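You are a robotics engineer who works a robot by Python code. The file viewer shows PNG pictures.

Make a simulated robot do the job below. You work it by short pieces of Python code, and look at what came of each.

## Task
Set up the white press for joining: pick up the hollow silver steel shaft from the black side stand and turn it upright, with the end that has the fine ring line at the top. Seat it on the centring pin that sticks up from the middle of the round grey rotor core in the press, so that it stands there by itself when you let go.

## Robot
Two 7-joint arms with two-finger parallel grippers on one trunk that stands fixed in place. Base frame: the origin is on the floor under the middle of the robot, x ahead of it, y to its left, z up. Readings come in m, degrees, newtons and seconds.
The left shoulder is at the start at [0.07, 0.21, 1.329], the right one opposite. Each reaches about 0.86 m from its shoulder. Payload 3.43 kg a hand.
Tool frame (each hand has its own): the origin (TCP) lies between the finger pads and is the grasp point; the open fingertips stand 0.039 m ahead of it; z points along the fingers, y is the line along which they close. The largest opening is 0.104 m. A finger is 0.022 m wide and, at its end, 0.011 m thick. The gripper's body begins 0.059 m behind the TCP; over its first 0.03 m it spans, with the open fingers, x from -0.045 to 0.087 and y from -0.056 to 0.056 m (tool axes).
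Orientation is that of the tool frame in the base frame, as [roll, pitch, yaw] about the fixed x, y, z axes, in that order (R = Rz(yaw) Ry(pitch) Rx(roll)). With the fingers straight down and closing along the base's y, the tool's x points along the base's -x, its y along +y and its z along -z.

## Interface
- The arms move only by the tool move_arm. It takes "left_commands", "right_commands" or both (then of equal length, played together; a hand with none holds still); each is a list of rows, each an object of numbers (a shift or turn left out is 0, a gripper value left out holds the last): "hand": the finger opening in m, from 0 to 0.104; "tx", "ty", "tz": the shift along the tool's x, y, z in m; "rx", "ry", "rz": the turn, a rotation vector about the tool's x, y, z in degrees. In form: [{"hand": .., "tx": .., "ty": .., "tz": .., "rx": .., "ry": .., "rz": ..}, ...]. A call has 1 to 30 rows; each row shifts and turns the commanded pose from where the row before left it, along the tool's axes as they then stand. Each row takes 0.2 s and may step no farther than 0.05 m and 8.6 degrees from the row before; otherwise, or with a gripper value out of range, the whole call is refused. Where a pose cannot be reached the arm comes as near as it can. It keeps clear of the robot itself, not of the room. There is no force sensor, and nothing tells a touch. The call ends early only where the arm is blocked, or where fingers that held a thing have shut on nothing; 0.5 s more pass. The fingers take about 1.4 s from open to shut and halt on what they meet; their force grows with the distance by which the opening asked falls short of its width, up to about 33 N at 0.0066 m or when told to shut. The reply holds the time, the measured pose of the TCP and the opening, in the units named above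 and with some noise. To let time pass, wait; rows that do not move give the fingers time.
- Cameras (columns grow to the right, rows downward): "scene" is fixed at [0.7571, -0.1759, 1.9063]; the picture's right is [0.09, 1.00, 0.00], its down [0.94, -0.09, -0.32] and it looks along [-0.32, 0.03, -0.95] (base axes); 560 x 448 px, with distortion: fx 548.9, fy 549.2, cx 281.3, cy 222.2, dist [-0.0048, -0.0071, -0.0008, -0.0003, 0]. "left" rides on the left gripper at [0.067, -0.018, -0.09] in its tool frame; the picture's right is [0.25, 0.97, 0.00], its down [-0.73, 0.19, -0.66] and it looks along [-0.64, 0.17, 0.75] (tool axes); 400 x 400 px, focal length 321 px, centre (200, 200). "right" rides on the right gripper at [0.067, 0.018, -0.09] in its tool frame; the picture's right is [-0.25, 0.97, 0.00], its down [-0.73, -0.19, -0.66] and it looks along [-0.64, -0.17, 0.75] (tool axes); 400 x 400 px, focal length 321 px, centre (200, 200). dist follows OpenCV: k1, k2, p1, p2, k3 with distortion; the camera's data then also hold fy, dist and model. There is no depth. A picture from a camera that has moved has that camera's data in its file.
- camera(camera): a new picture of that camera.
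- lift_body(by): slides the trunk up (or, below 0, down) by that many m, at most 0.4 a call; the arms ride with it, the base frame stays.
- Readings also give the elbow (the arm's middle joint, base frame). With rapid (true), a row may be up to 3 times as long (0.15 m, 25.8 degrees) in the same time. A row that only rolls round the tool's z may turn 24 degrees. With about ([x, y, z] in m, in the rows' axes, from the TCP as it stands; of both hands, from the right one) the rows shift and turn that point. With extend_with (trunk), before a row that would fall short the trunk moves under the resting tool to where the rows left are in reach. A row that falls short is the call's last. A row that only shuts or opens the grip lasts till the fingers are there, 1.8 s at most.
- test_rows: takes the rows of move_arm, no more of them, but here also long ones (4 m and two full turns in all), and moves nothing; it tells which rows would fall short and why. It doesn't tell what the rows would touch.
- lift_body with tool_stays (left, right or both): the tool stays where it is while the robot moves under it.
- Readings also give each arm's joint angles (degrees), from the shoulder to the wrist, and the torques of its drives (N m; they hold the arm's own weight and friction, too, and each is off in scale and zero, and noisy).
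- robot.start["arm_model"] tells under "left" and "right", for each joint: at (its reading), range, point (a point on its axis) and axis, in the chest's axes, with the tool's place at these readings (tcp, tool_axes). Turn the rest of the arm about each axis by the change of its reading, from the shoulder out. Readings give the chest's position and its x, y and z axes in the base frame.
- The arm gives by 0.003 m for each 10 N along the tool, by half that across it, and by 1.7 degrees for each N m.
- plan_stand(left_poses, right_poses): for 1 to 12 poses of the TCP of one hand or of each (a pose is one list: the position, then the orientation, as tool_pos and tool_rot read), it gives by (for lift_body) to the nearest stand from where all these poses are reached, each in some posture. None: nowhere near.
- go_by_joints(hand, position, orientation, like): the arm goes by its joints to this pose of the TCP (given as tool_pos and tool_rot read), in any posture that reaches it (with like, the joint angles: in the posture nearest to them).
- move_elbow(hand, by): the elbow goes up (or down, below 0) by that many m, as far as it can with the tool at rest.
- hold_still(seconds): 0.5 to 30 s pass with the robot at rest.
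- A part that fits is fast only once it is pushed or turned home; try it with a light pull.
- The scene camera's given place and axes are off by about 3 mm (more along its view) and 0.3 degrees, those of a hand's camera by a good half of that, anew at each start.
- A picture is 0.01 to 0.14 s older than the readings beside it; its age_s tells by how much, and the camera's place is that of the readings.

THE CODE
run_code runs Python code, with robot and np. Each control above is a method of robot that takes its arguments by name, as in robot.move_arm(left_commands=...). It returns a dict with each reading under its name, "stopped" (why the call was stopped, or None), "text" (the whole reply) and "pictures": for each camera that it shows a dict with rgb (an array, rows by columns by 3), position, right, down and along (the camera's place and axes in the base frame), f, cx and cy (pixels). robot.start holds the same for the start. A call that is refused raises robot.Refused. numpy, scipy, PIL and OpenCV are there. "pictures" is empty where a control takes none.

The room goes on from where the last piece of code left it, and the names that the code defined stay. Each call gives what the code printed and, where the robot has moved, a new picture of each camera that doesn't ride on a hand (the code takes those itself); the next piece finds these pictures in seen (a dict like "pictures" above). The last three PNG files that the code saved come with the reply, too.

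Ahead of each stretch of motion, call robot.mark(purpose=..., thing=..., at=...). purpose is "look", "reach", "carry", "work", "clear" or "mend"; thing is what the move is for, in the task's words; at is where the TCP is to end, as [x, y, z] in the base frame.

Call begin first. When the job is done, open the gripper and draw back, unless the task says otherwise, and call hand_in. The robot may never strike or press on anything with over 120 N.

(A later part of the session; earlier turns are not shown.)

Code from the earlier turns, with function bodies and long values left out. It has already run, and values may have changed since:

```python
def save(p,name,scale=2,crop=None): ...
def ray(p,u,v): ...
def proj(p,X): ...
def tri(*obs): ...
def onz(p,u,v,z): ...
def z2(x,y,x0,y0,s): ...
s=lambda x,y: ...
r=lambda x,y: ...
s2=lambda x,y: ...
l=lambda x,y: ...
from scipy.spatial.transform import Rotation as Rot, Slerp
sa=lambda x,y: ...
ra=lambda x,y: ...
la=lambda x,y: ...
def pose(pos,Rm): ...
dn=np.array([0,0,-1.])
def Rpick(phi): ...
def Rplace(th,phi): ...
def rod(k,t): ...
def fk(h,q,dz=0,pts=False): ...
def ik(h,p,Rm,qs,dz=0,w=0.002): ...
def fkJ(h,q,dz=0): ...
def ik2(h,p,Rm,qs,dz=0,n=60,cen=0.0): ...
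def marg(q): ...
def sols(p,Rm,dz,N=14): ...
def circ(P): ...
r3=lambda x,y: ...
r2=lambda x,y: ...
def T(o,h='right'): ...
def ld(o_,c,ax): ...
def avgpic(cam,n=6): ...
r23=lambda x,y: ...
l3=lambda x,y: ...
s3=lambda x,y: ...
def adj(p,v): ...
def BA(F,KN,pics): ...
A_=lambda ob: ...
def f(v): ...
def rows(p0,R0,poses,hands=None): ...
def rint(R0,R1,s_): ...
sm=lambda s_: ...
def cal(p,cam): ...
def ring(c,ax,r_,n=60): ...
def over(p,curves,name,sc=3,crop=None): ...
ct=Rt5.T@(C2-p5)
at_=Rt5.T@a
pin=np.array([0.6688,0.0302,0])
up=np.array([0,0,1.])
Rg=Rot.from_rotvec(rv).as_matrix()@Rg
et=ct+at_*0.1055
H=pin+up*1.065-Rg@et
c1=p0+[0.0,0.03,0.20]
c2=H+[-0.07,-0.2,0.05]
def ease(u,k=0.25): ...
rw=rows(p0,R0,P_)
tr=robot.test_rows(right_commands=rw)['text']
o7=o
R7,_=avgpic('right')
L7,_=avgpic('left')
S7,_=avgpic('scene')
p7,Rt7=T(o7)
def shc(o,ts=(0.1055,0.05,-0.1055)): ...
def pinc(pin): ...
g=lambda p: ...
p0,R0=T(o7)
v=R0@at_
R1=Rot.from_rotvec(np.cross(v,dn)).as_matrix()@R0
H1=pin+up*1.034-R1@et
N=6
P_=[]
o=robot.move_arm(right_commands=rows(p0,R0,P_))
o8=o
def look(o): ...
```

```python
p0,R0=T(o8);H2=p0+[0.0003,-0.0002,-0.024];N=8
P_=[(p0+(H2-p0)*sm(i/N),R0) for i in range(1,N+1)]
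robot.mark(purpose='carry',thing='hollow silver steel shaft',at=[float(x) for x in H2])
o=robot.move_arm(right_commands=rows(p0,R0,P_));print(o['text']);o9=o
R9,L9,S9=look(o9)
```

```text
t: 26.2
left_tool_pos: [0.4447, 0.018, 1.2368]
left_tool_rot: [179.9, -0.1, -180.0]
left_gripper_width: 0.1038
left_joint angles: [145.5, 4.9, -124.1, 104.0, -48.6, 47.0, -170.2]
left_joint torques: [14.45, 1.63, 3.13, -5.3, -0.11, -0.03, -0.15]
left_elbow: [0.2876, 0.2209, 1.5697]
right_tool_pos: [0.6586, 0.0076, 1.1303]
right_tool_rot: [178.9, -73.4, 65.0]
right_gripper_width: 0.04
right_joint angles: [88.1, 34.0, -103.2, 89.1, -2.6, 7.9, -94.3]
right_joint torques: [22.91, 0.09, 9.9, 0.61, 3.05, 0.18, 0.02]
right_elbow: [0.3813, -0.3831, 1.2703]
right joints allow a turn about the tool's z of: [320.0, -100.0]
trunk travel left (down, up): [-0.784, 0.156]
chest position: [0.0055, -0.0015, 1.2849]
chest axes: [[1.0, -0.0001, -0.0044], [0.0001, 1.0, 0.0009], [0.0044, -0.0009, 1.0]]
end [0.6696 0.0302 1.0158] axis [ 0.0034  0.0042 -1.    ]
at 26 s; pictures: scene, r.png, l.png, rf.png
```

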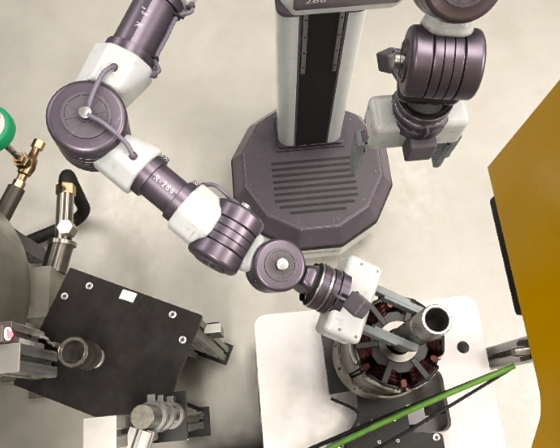

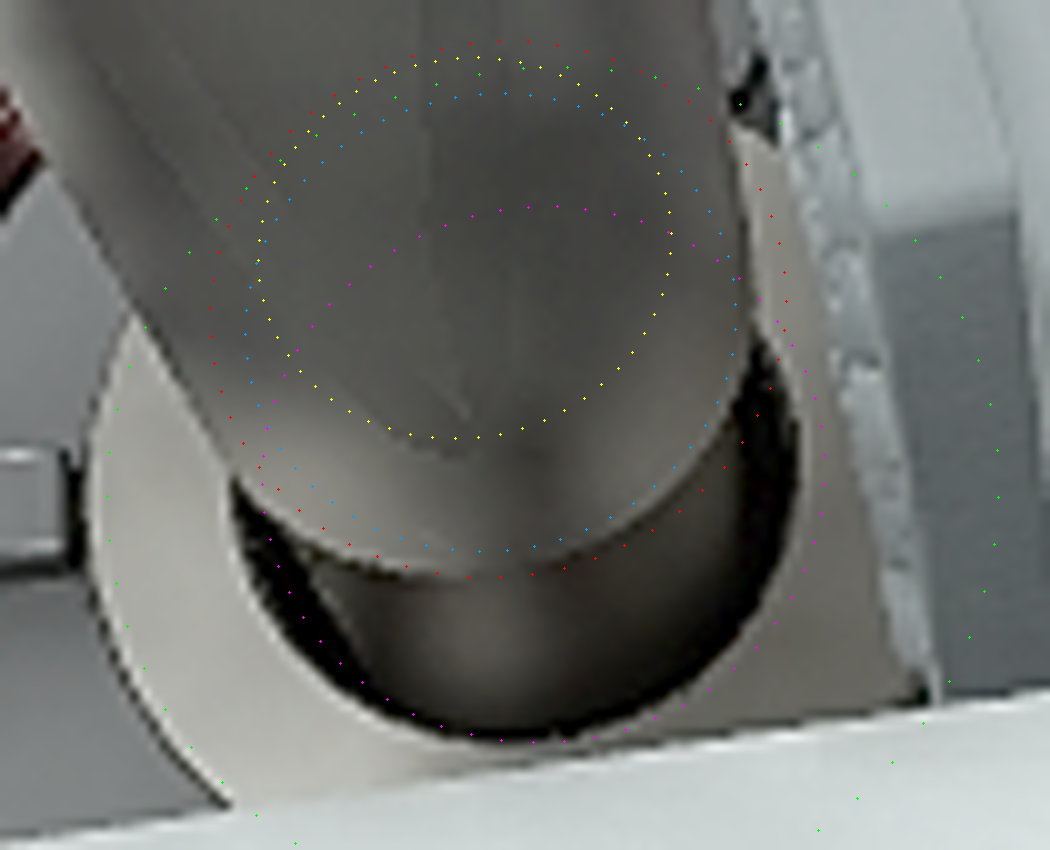

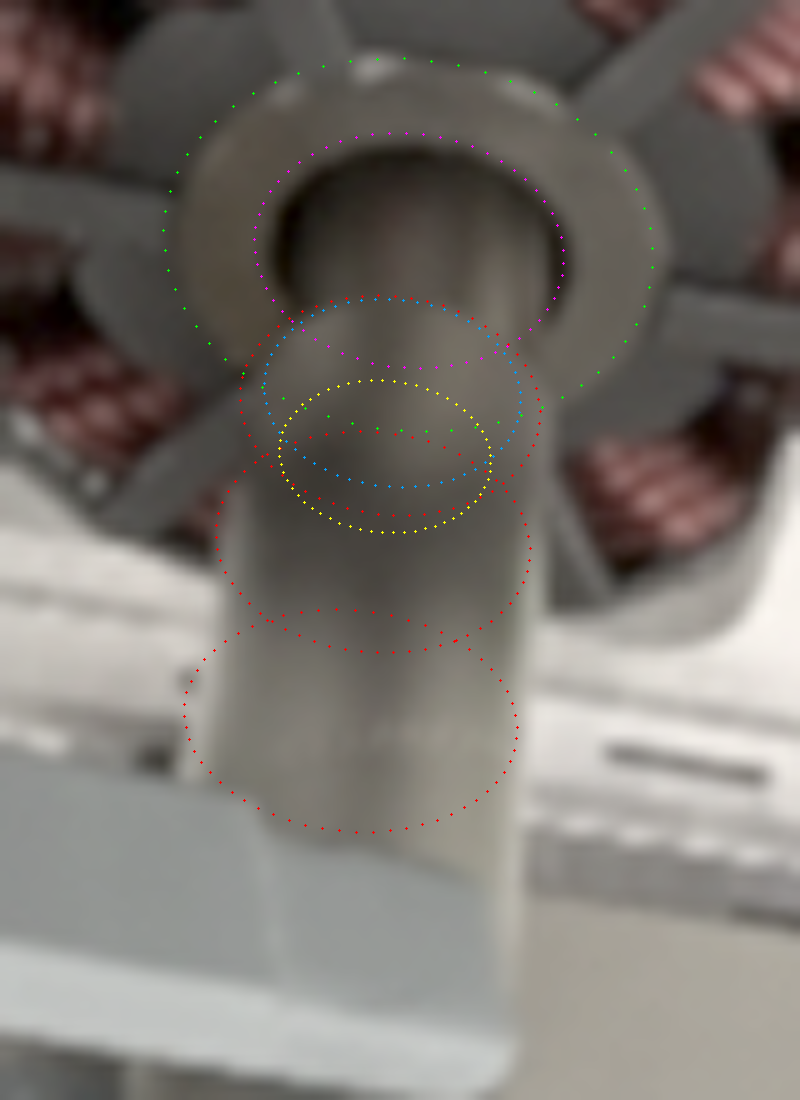

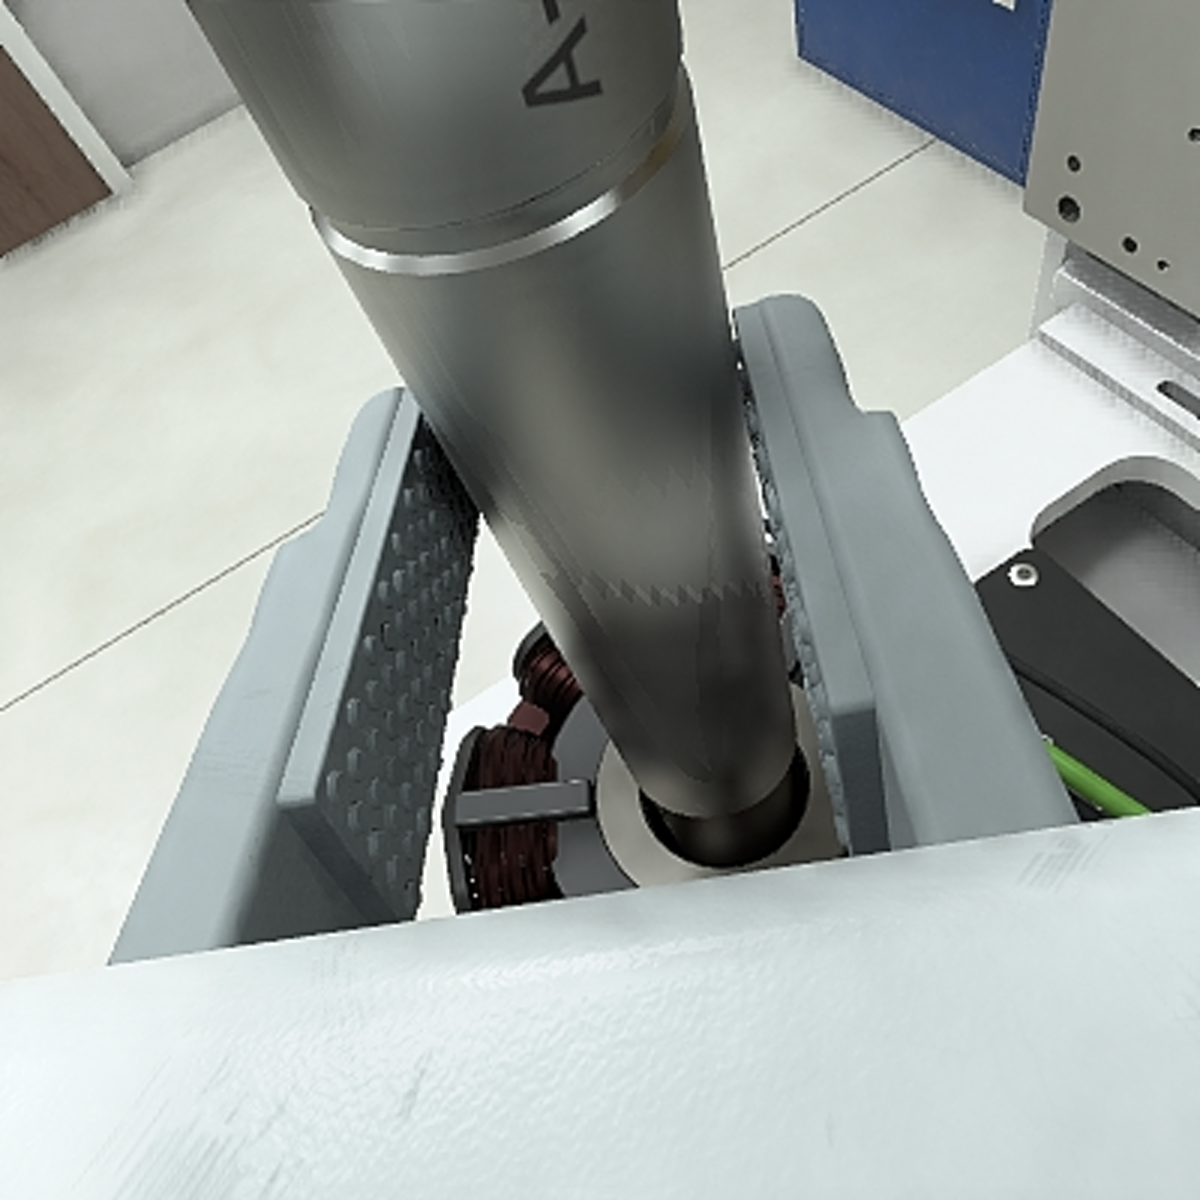

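```python
p0,R0=T(o9);H3=p0+[0,0,-0.003]
robot.mark(purpose='work',thing='hollow silver steel shaft on the centring pin',at=[float(x) for x in H3])
o=robot.move_arm(right_commands=rows(p0,R0,[(p0+(H3-p0)*u,R0) for u in (0.5,1)]));print(o['text']);o10=o
R10,L10,S10=look(o10)
```

```text
t: 26.7
left_tool_pos: [0.4446, 0.018, 1.2366]
left_tool_rot: [179.9, -0.1, -180.0]
left_gripper_width: 0.1038
left_joint angles: [145.4, 4.9, -124.2, 103.9, -48.6, 47.0, -170.3]
left_joint torques: [14.09, 2.07, 3.17, -5.38, -0.22, -0.05, -0.17]
left_elbow: [0.2876, 0.2209, 1.5697]
right_tool_pos: [0.6585, 0.0076, 1.1302]
right_tool_rot: [178.8, -73.7, 65.2]
right_gripper_width: 0.04
right_joint angles: [87.9, 33.9, -103.2, 88.9, -2.3, 8.0, -94.5]
right_joint torques: [18.41, 0.39, 6.26, 0.42, 1.11, 0.13, -0.02]
right_elbow: [0.3796, -0.3842, 1.2671]
right joints allow a turn about the tool's z of: [320.0, -100.0]
trunk travel left (down, up): [-0.784, 0.156]
chest position: [0.0053, -0.0012, 1.286]
chest axes: [[1.0, 0.0, -0.0037], [0.0, 1.0, 0.0009], [0.0037, -0.0009, 1.0]]
end [0.6697 0.0307 1.0158] axis [ 0.006   0.0088 -0.9999]
at 27 s; pictures: scene, r.png, l.png, rf.png
```

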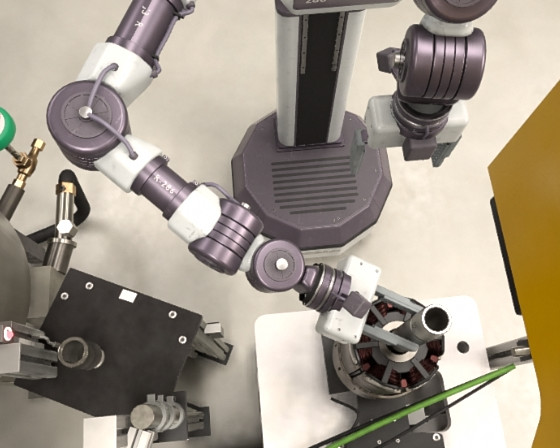

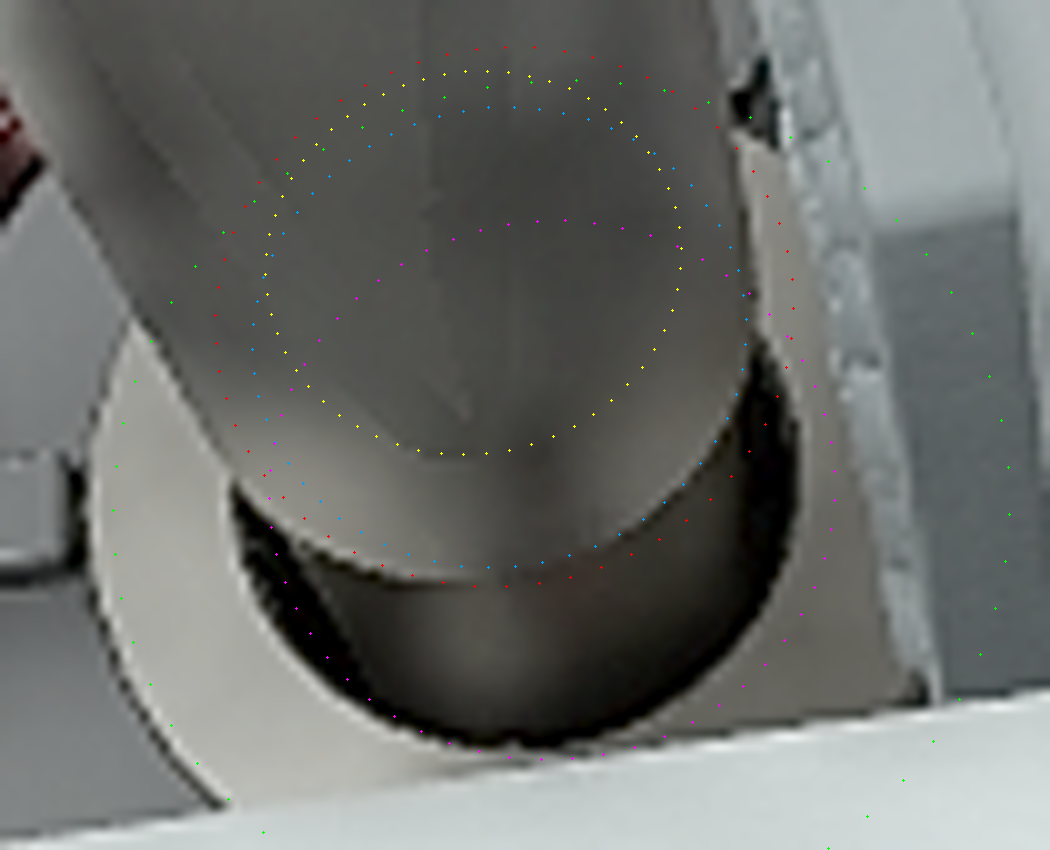

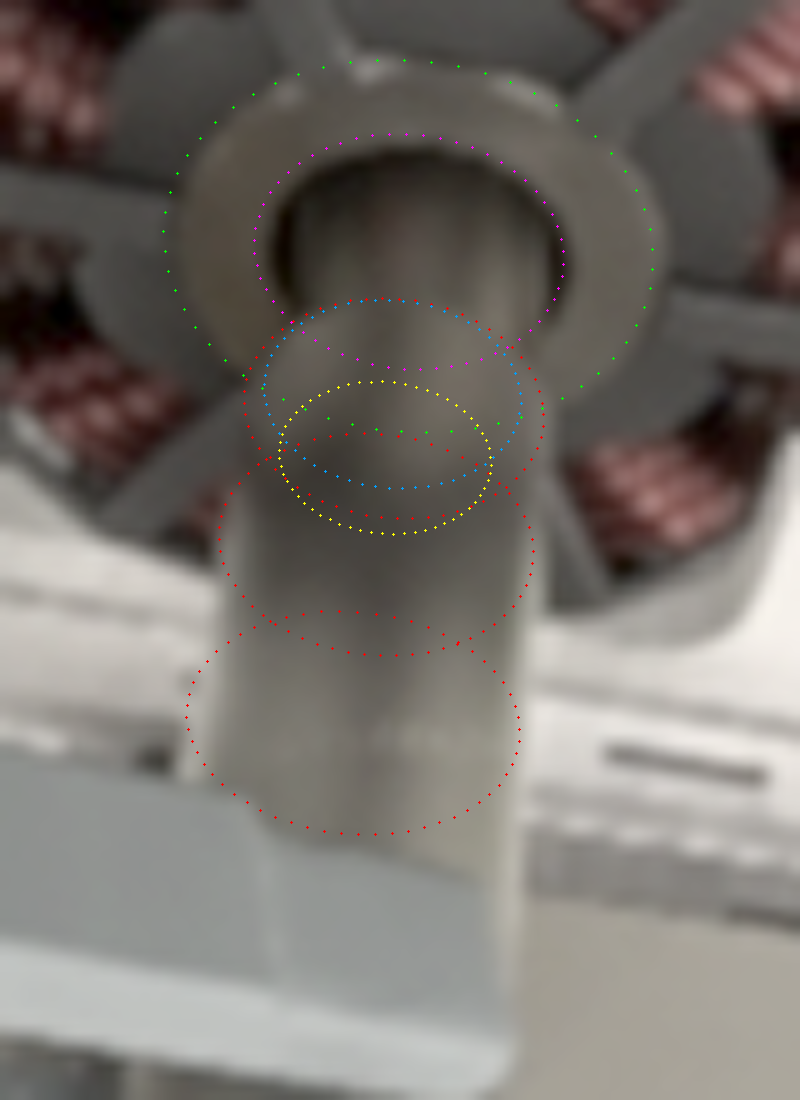

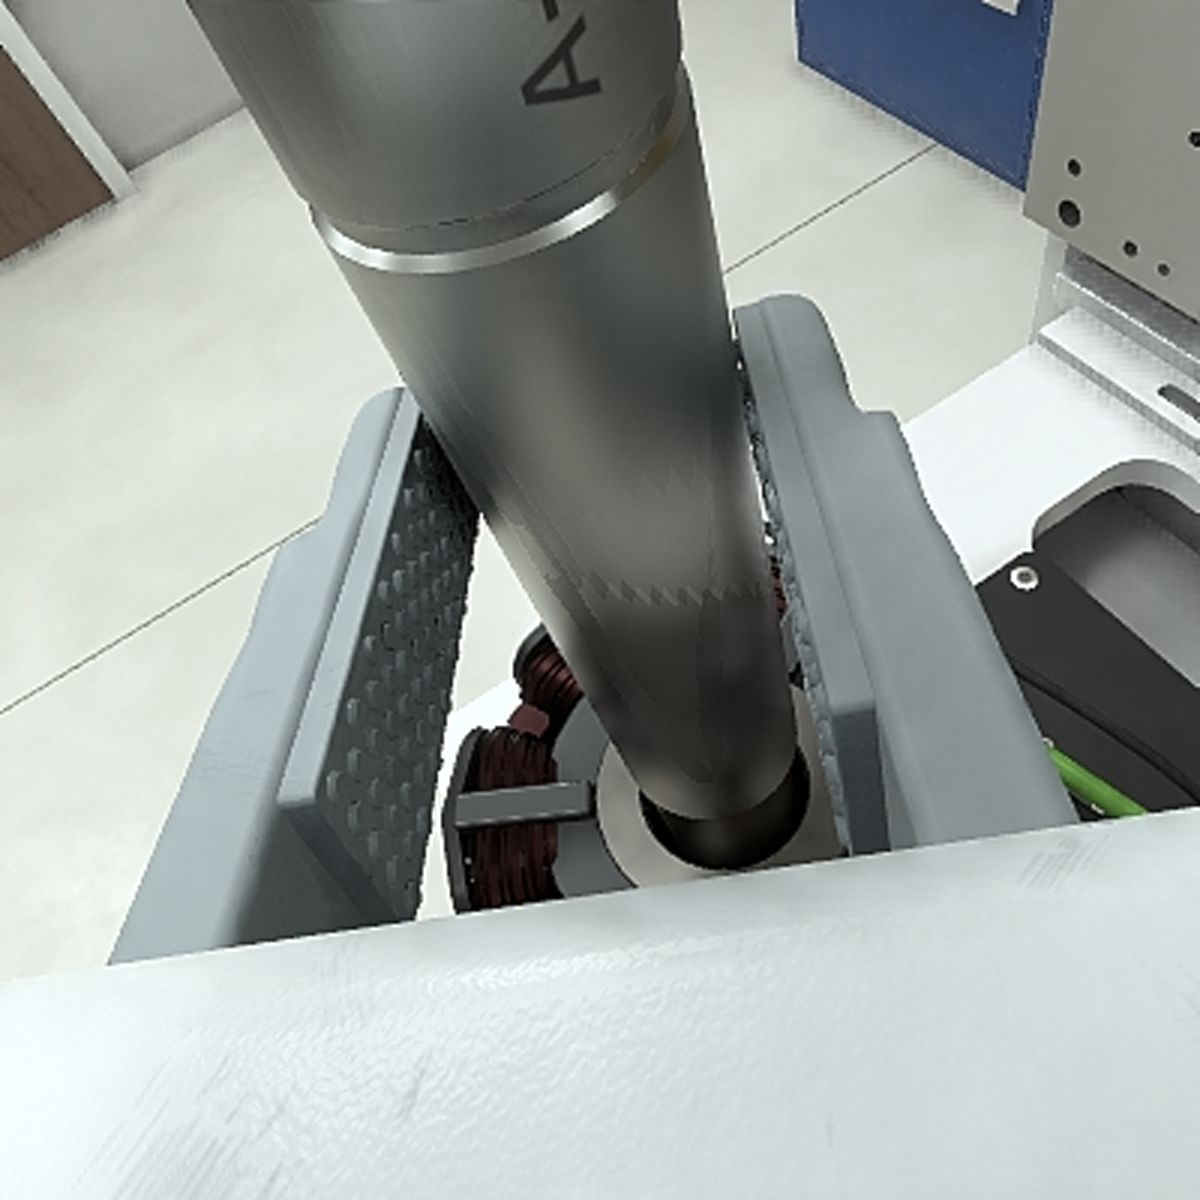

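```python
p0,R0=T(o10)
robot.mark(purpose='clear',thing='hollow silver steel shaft',at=[float(x) for x in p0])
o=robot.move_arm(right_commands=rows(p0,R0,[(p0+[0,0,0.003],R0)])+[{'hand':0.066}]);print(o['text']);o11=o
R11,L11,S11=look(o11)
```

```text
t: 28.0
left_tool_pos: [0.4456, 0.0185, 1.2378]
left_tool_rot: [179.9, -0.1, -180.0]
left_gripper_width: 0.1038
left_joint angles: [145.4, 4.9, -124.2, 103.9, -48.6, 47.1, -170.3]
left_joint torques: [14.79, 2.43, 3.4, -4.58, -0.15, -0.01, 0.01]
left_elbow: [0.2876, 0.2209, 1.5697]
right_tool_pos: [0.6585, 0.008, 1.1271]
right_tool_rot: [178.6, -73.4, 65.3]
right_gripper_width: 0.0657
right_joint angles: [87.7, 33.9, -103.3, 89.0, -2.4, 7.8, -94.8]
right_joint torques: [22.21, 0.14, 8.83, 0.43, 2.45, -0.06, -0.02]
right_elbow: [0.3829, -0.3819, 1.2654]
right joints allow a turn about the tool's z of: [320.0, -100.0]
trunk travel left (down, up): [-0.784, 0.156]
chest position: [0.0059, -0.0008, 1.2854]
chest axes: [[1.0, 0.0, -0.0044], [0.0, 1.0, 0.0008], [0.0044, -0.0008, 1.0]]
end [0.6696 0.0305 1.0126] axis [ 0.0047  0.0036 -1.    ]
at 28 s; pictures: scene, r.png, l.png, rf.png
```

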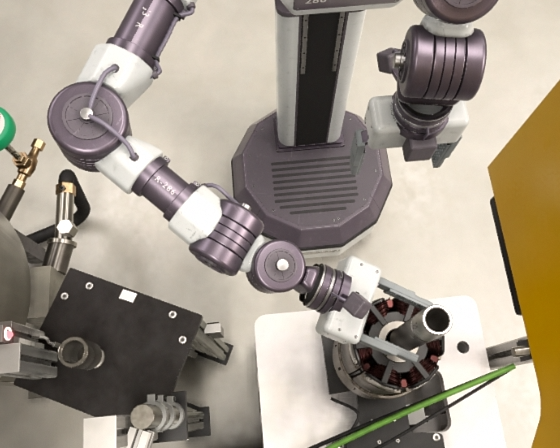

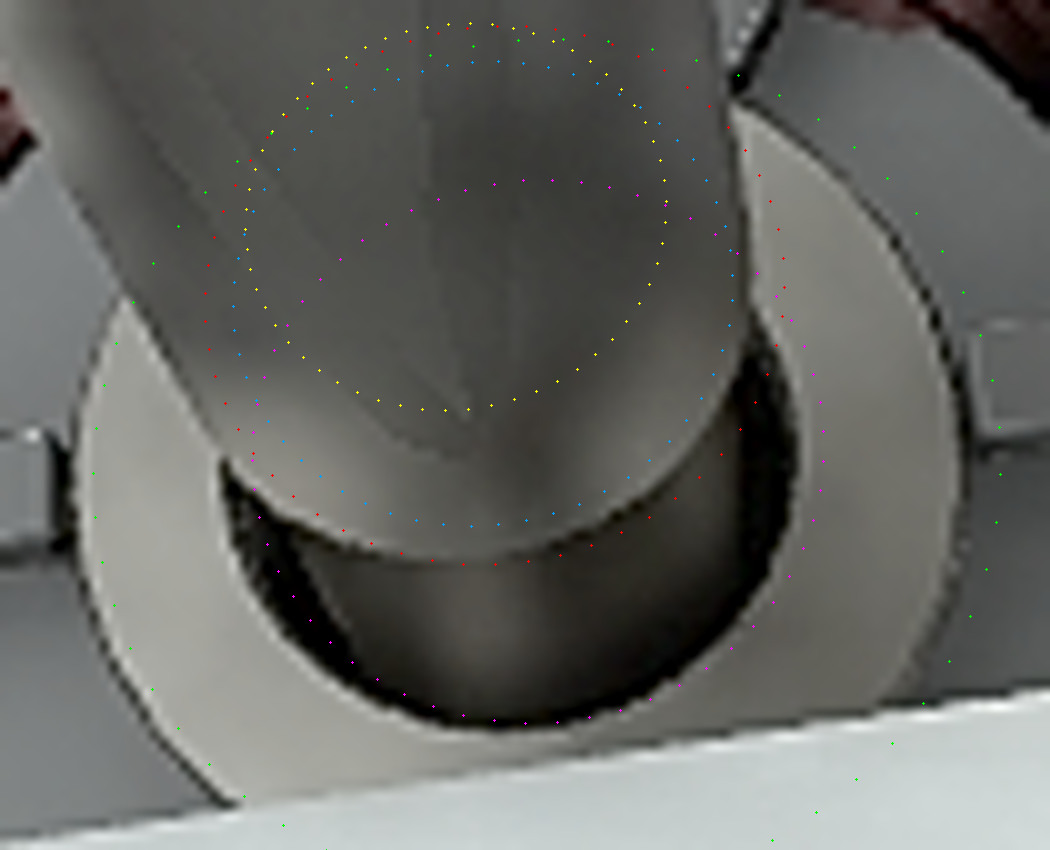

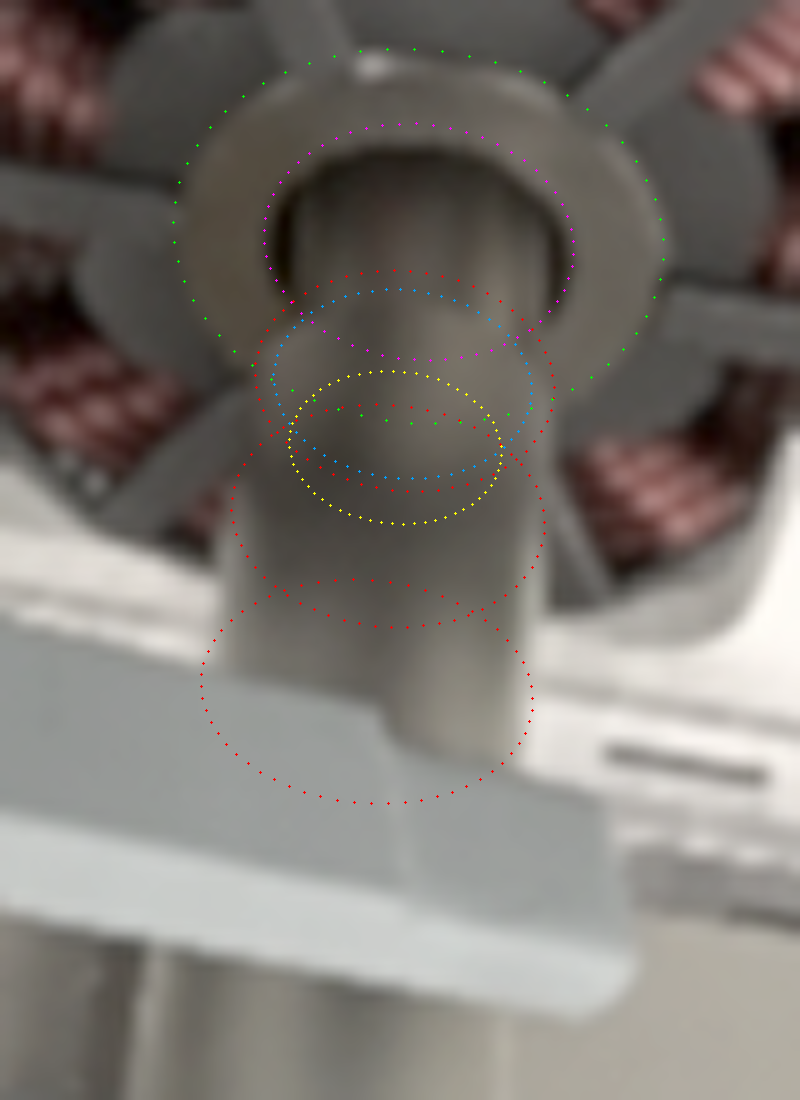

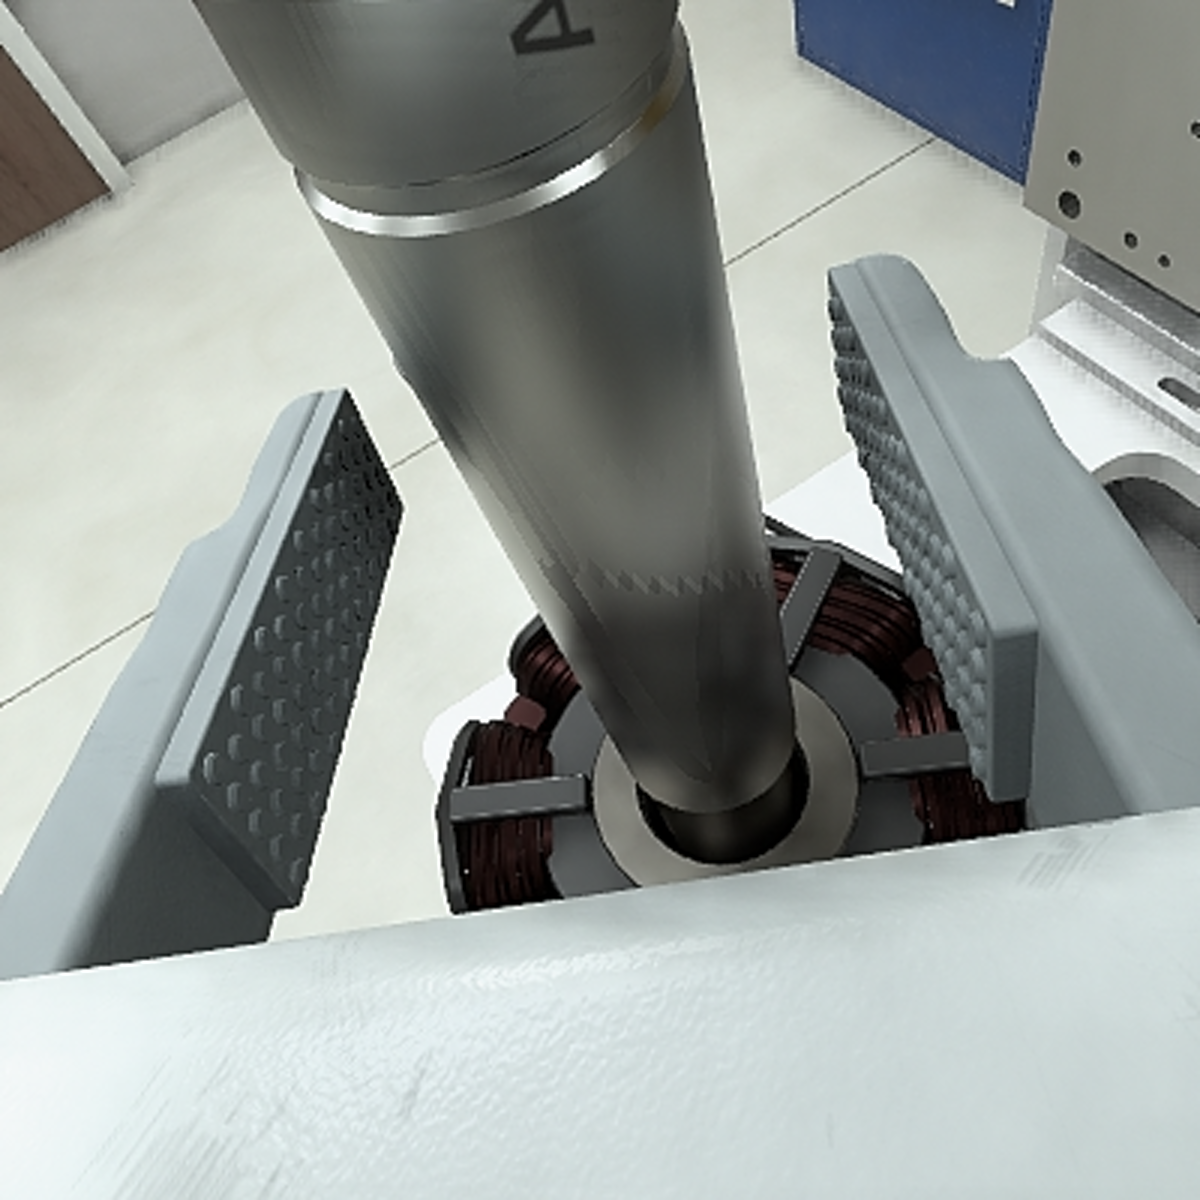

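```python
p0,R0=T(o11);B=p0-0.17*R0[:,2];N=8
rw=rows(p0,R0,[(p0+(B-p0)*sm(i/N),R0) for i in range(1,N+1)],[0.104]*N)
tr=robot.test_rows(right_commands=rw)['text'];print(tr);assert 'every row' in tr
robot.mark(purpose='clear',thing='hollow silver steel shaft',at=[float(x) for x in B])
o=robot.move_arm(right_commands=rw);print(o['text'])
Ra,_=avgpic('right',2);La,_=avgpic('left',2);Sa,_=avgpic('scene',2)
ideal=[ring(pin+up*z,up,0.0196) for z in (1.016,1.12,1.227)]
over(cal(Ra,'right'),ideal,'r.png',2);over(cal(La,'left'),ideal,'l.png',3);over(cal(Sa,'scene'),ideal,'s.png',7,(330,270,490,410))
```

```text
every row is in reach
t: 30.1
left_tool_pos: [0.4455, 0.0183, 1.2378]
left_tool_rot: [179.9, -0.1, -180.0]
left_gripper_width: 0.1038
left_joint angles: [145.0, 5.0, -124.3, 104.1, -48.4, 46.6, -170.2]
left_joint torques: [14.54, 2.07, 3.63, -4.63, -0.17, -0.03, -0.04]
left_elbow: [0.2869, 0.2119, 1.5721]
right_tool_pos: [0.5877, -0.1395, 1.1757]
right_tool_rot: [178.9, -73.4, 65.2]
right_gripper_width: 0.1036
right_joint angles: [95.0, 59.3, -104.5, 106.2, -6.9, 16.4, -96.1]
right_joint torques: [17.61, -1.2, 8.69, 0.13, 2.45, 0.13, 0.03]
right_elbow: [0.2768, -0.5007, 1.2991]
right joints allow a turn about the tool's z of: [280.0, -80.0]
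trunk travel left (down, up): [-0.784, 0.156]
chest position: [0.0061, -0.0029, 1.2883]
chest axes: [[1.0, 0.0, -0.0038], [0.0, 1.0, 0.0015], [0.0038, -0.0015, 1.0]]
at 30 s; pictures: scene, r.png, l.png, s.png
```

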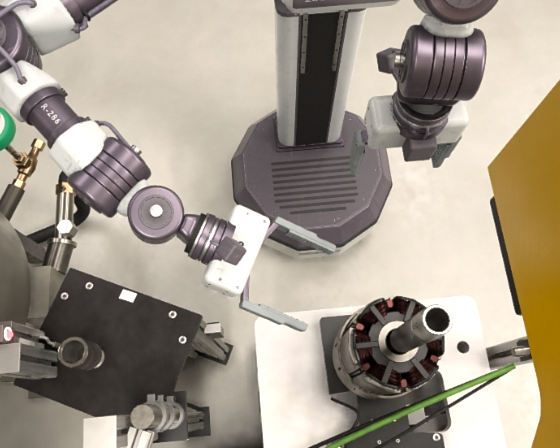

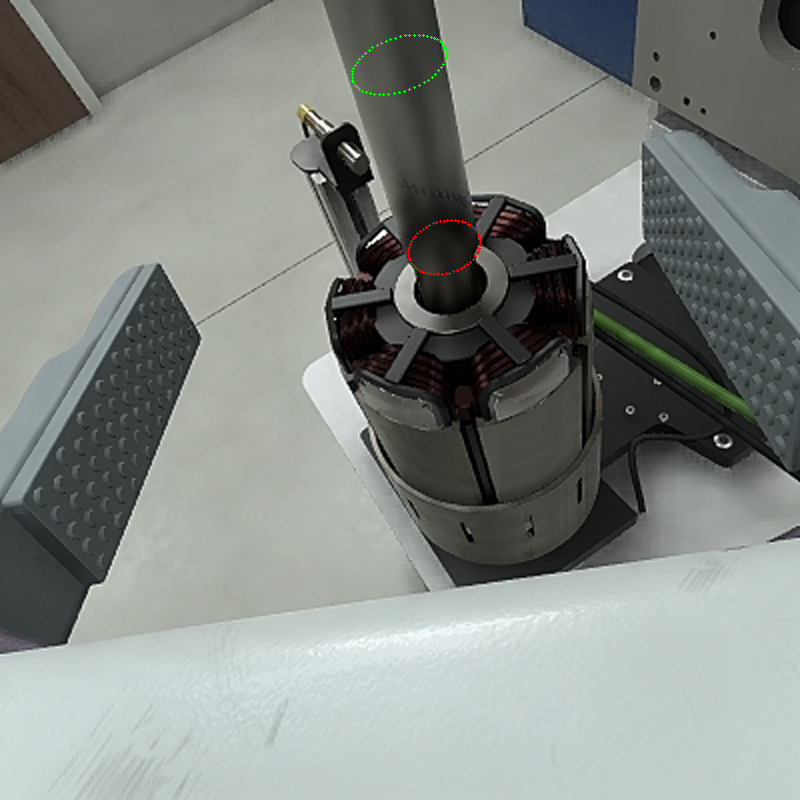

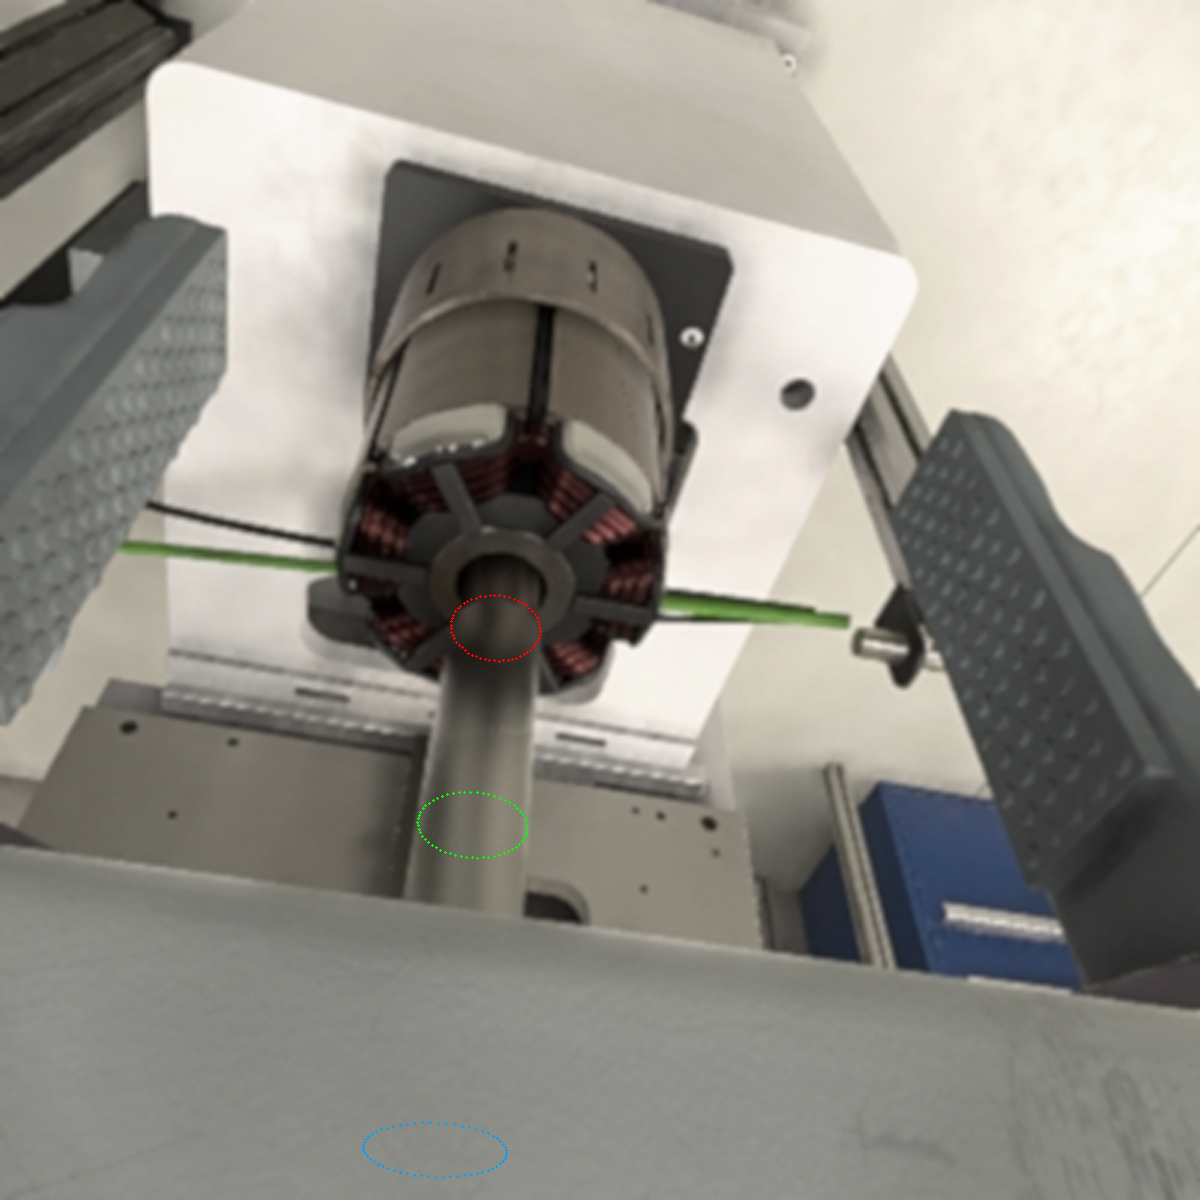

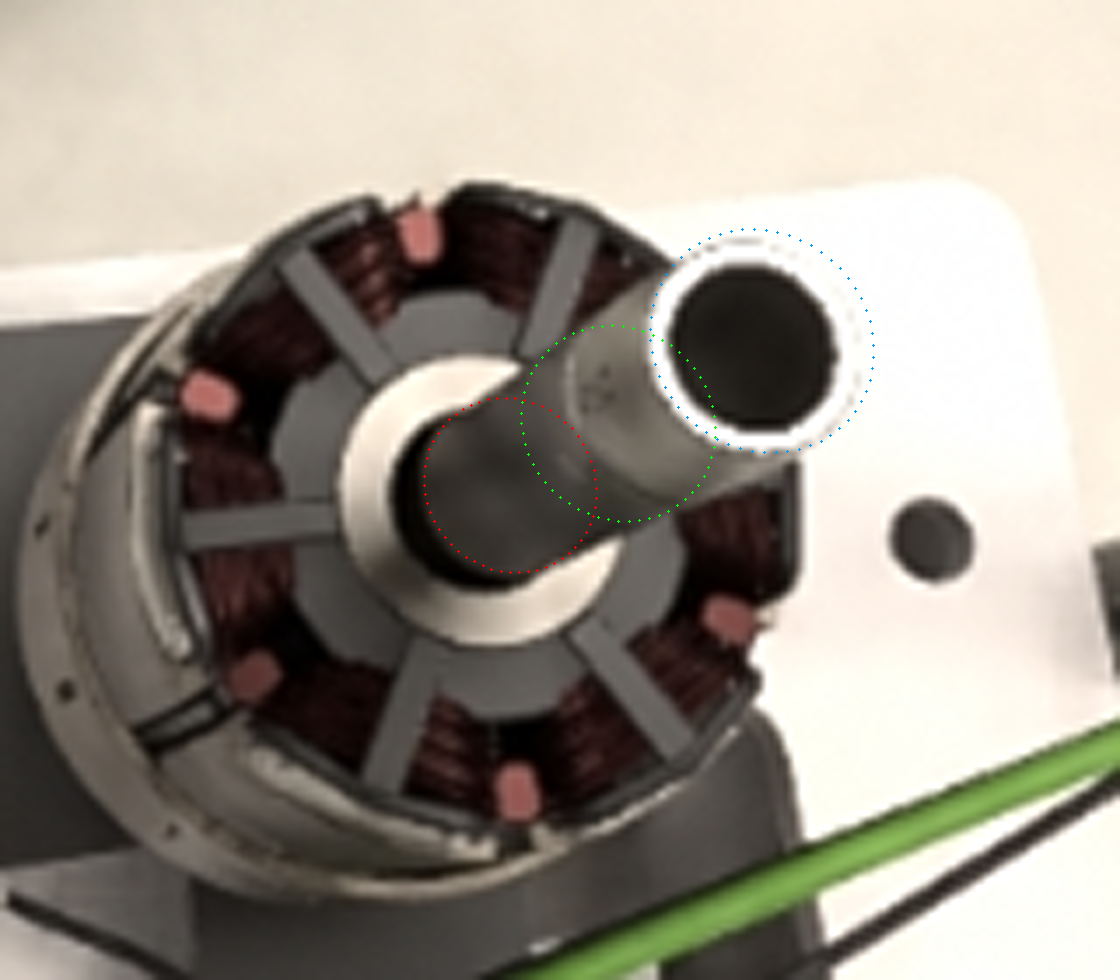

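Request:
hand_in()

```text
Handed in.
```

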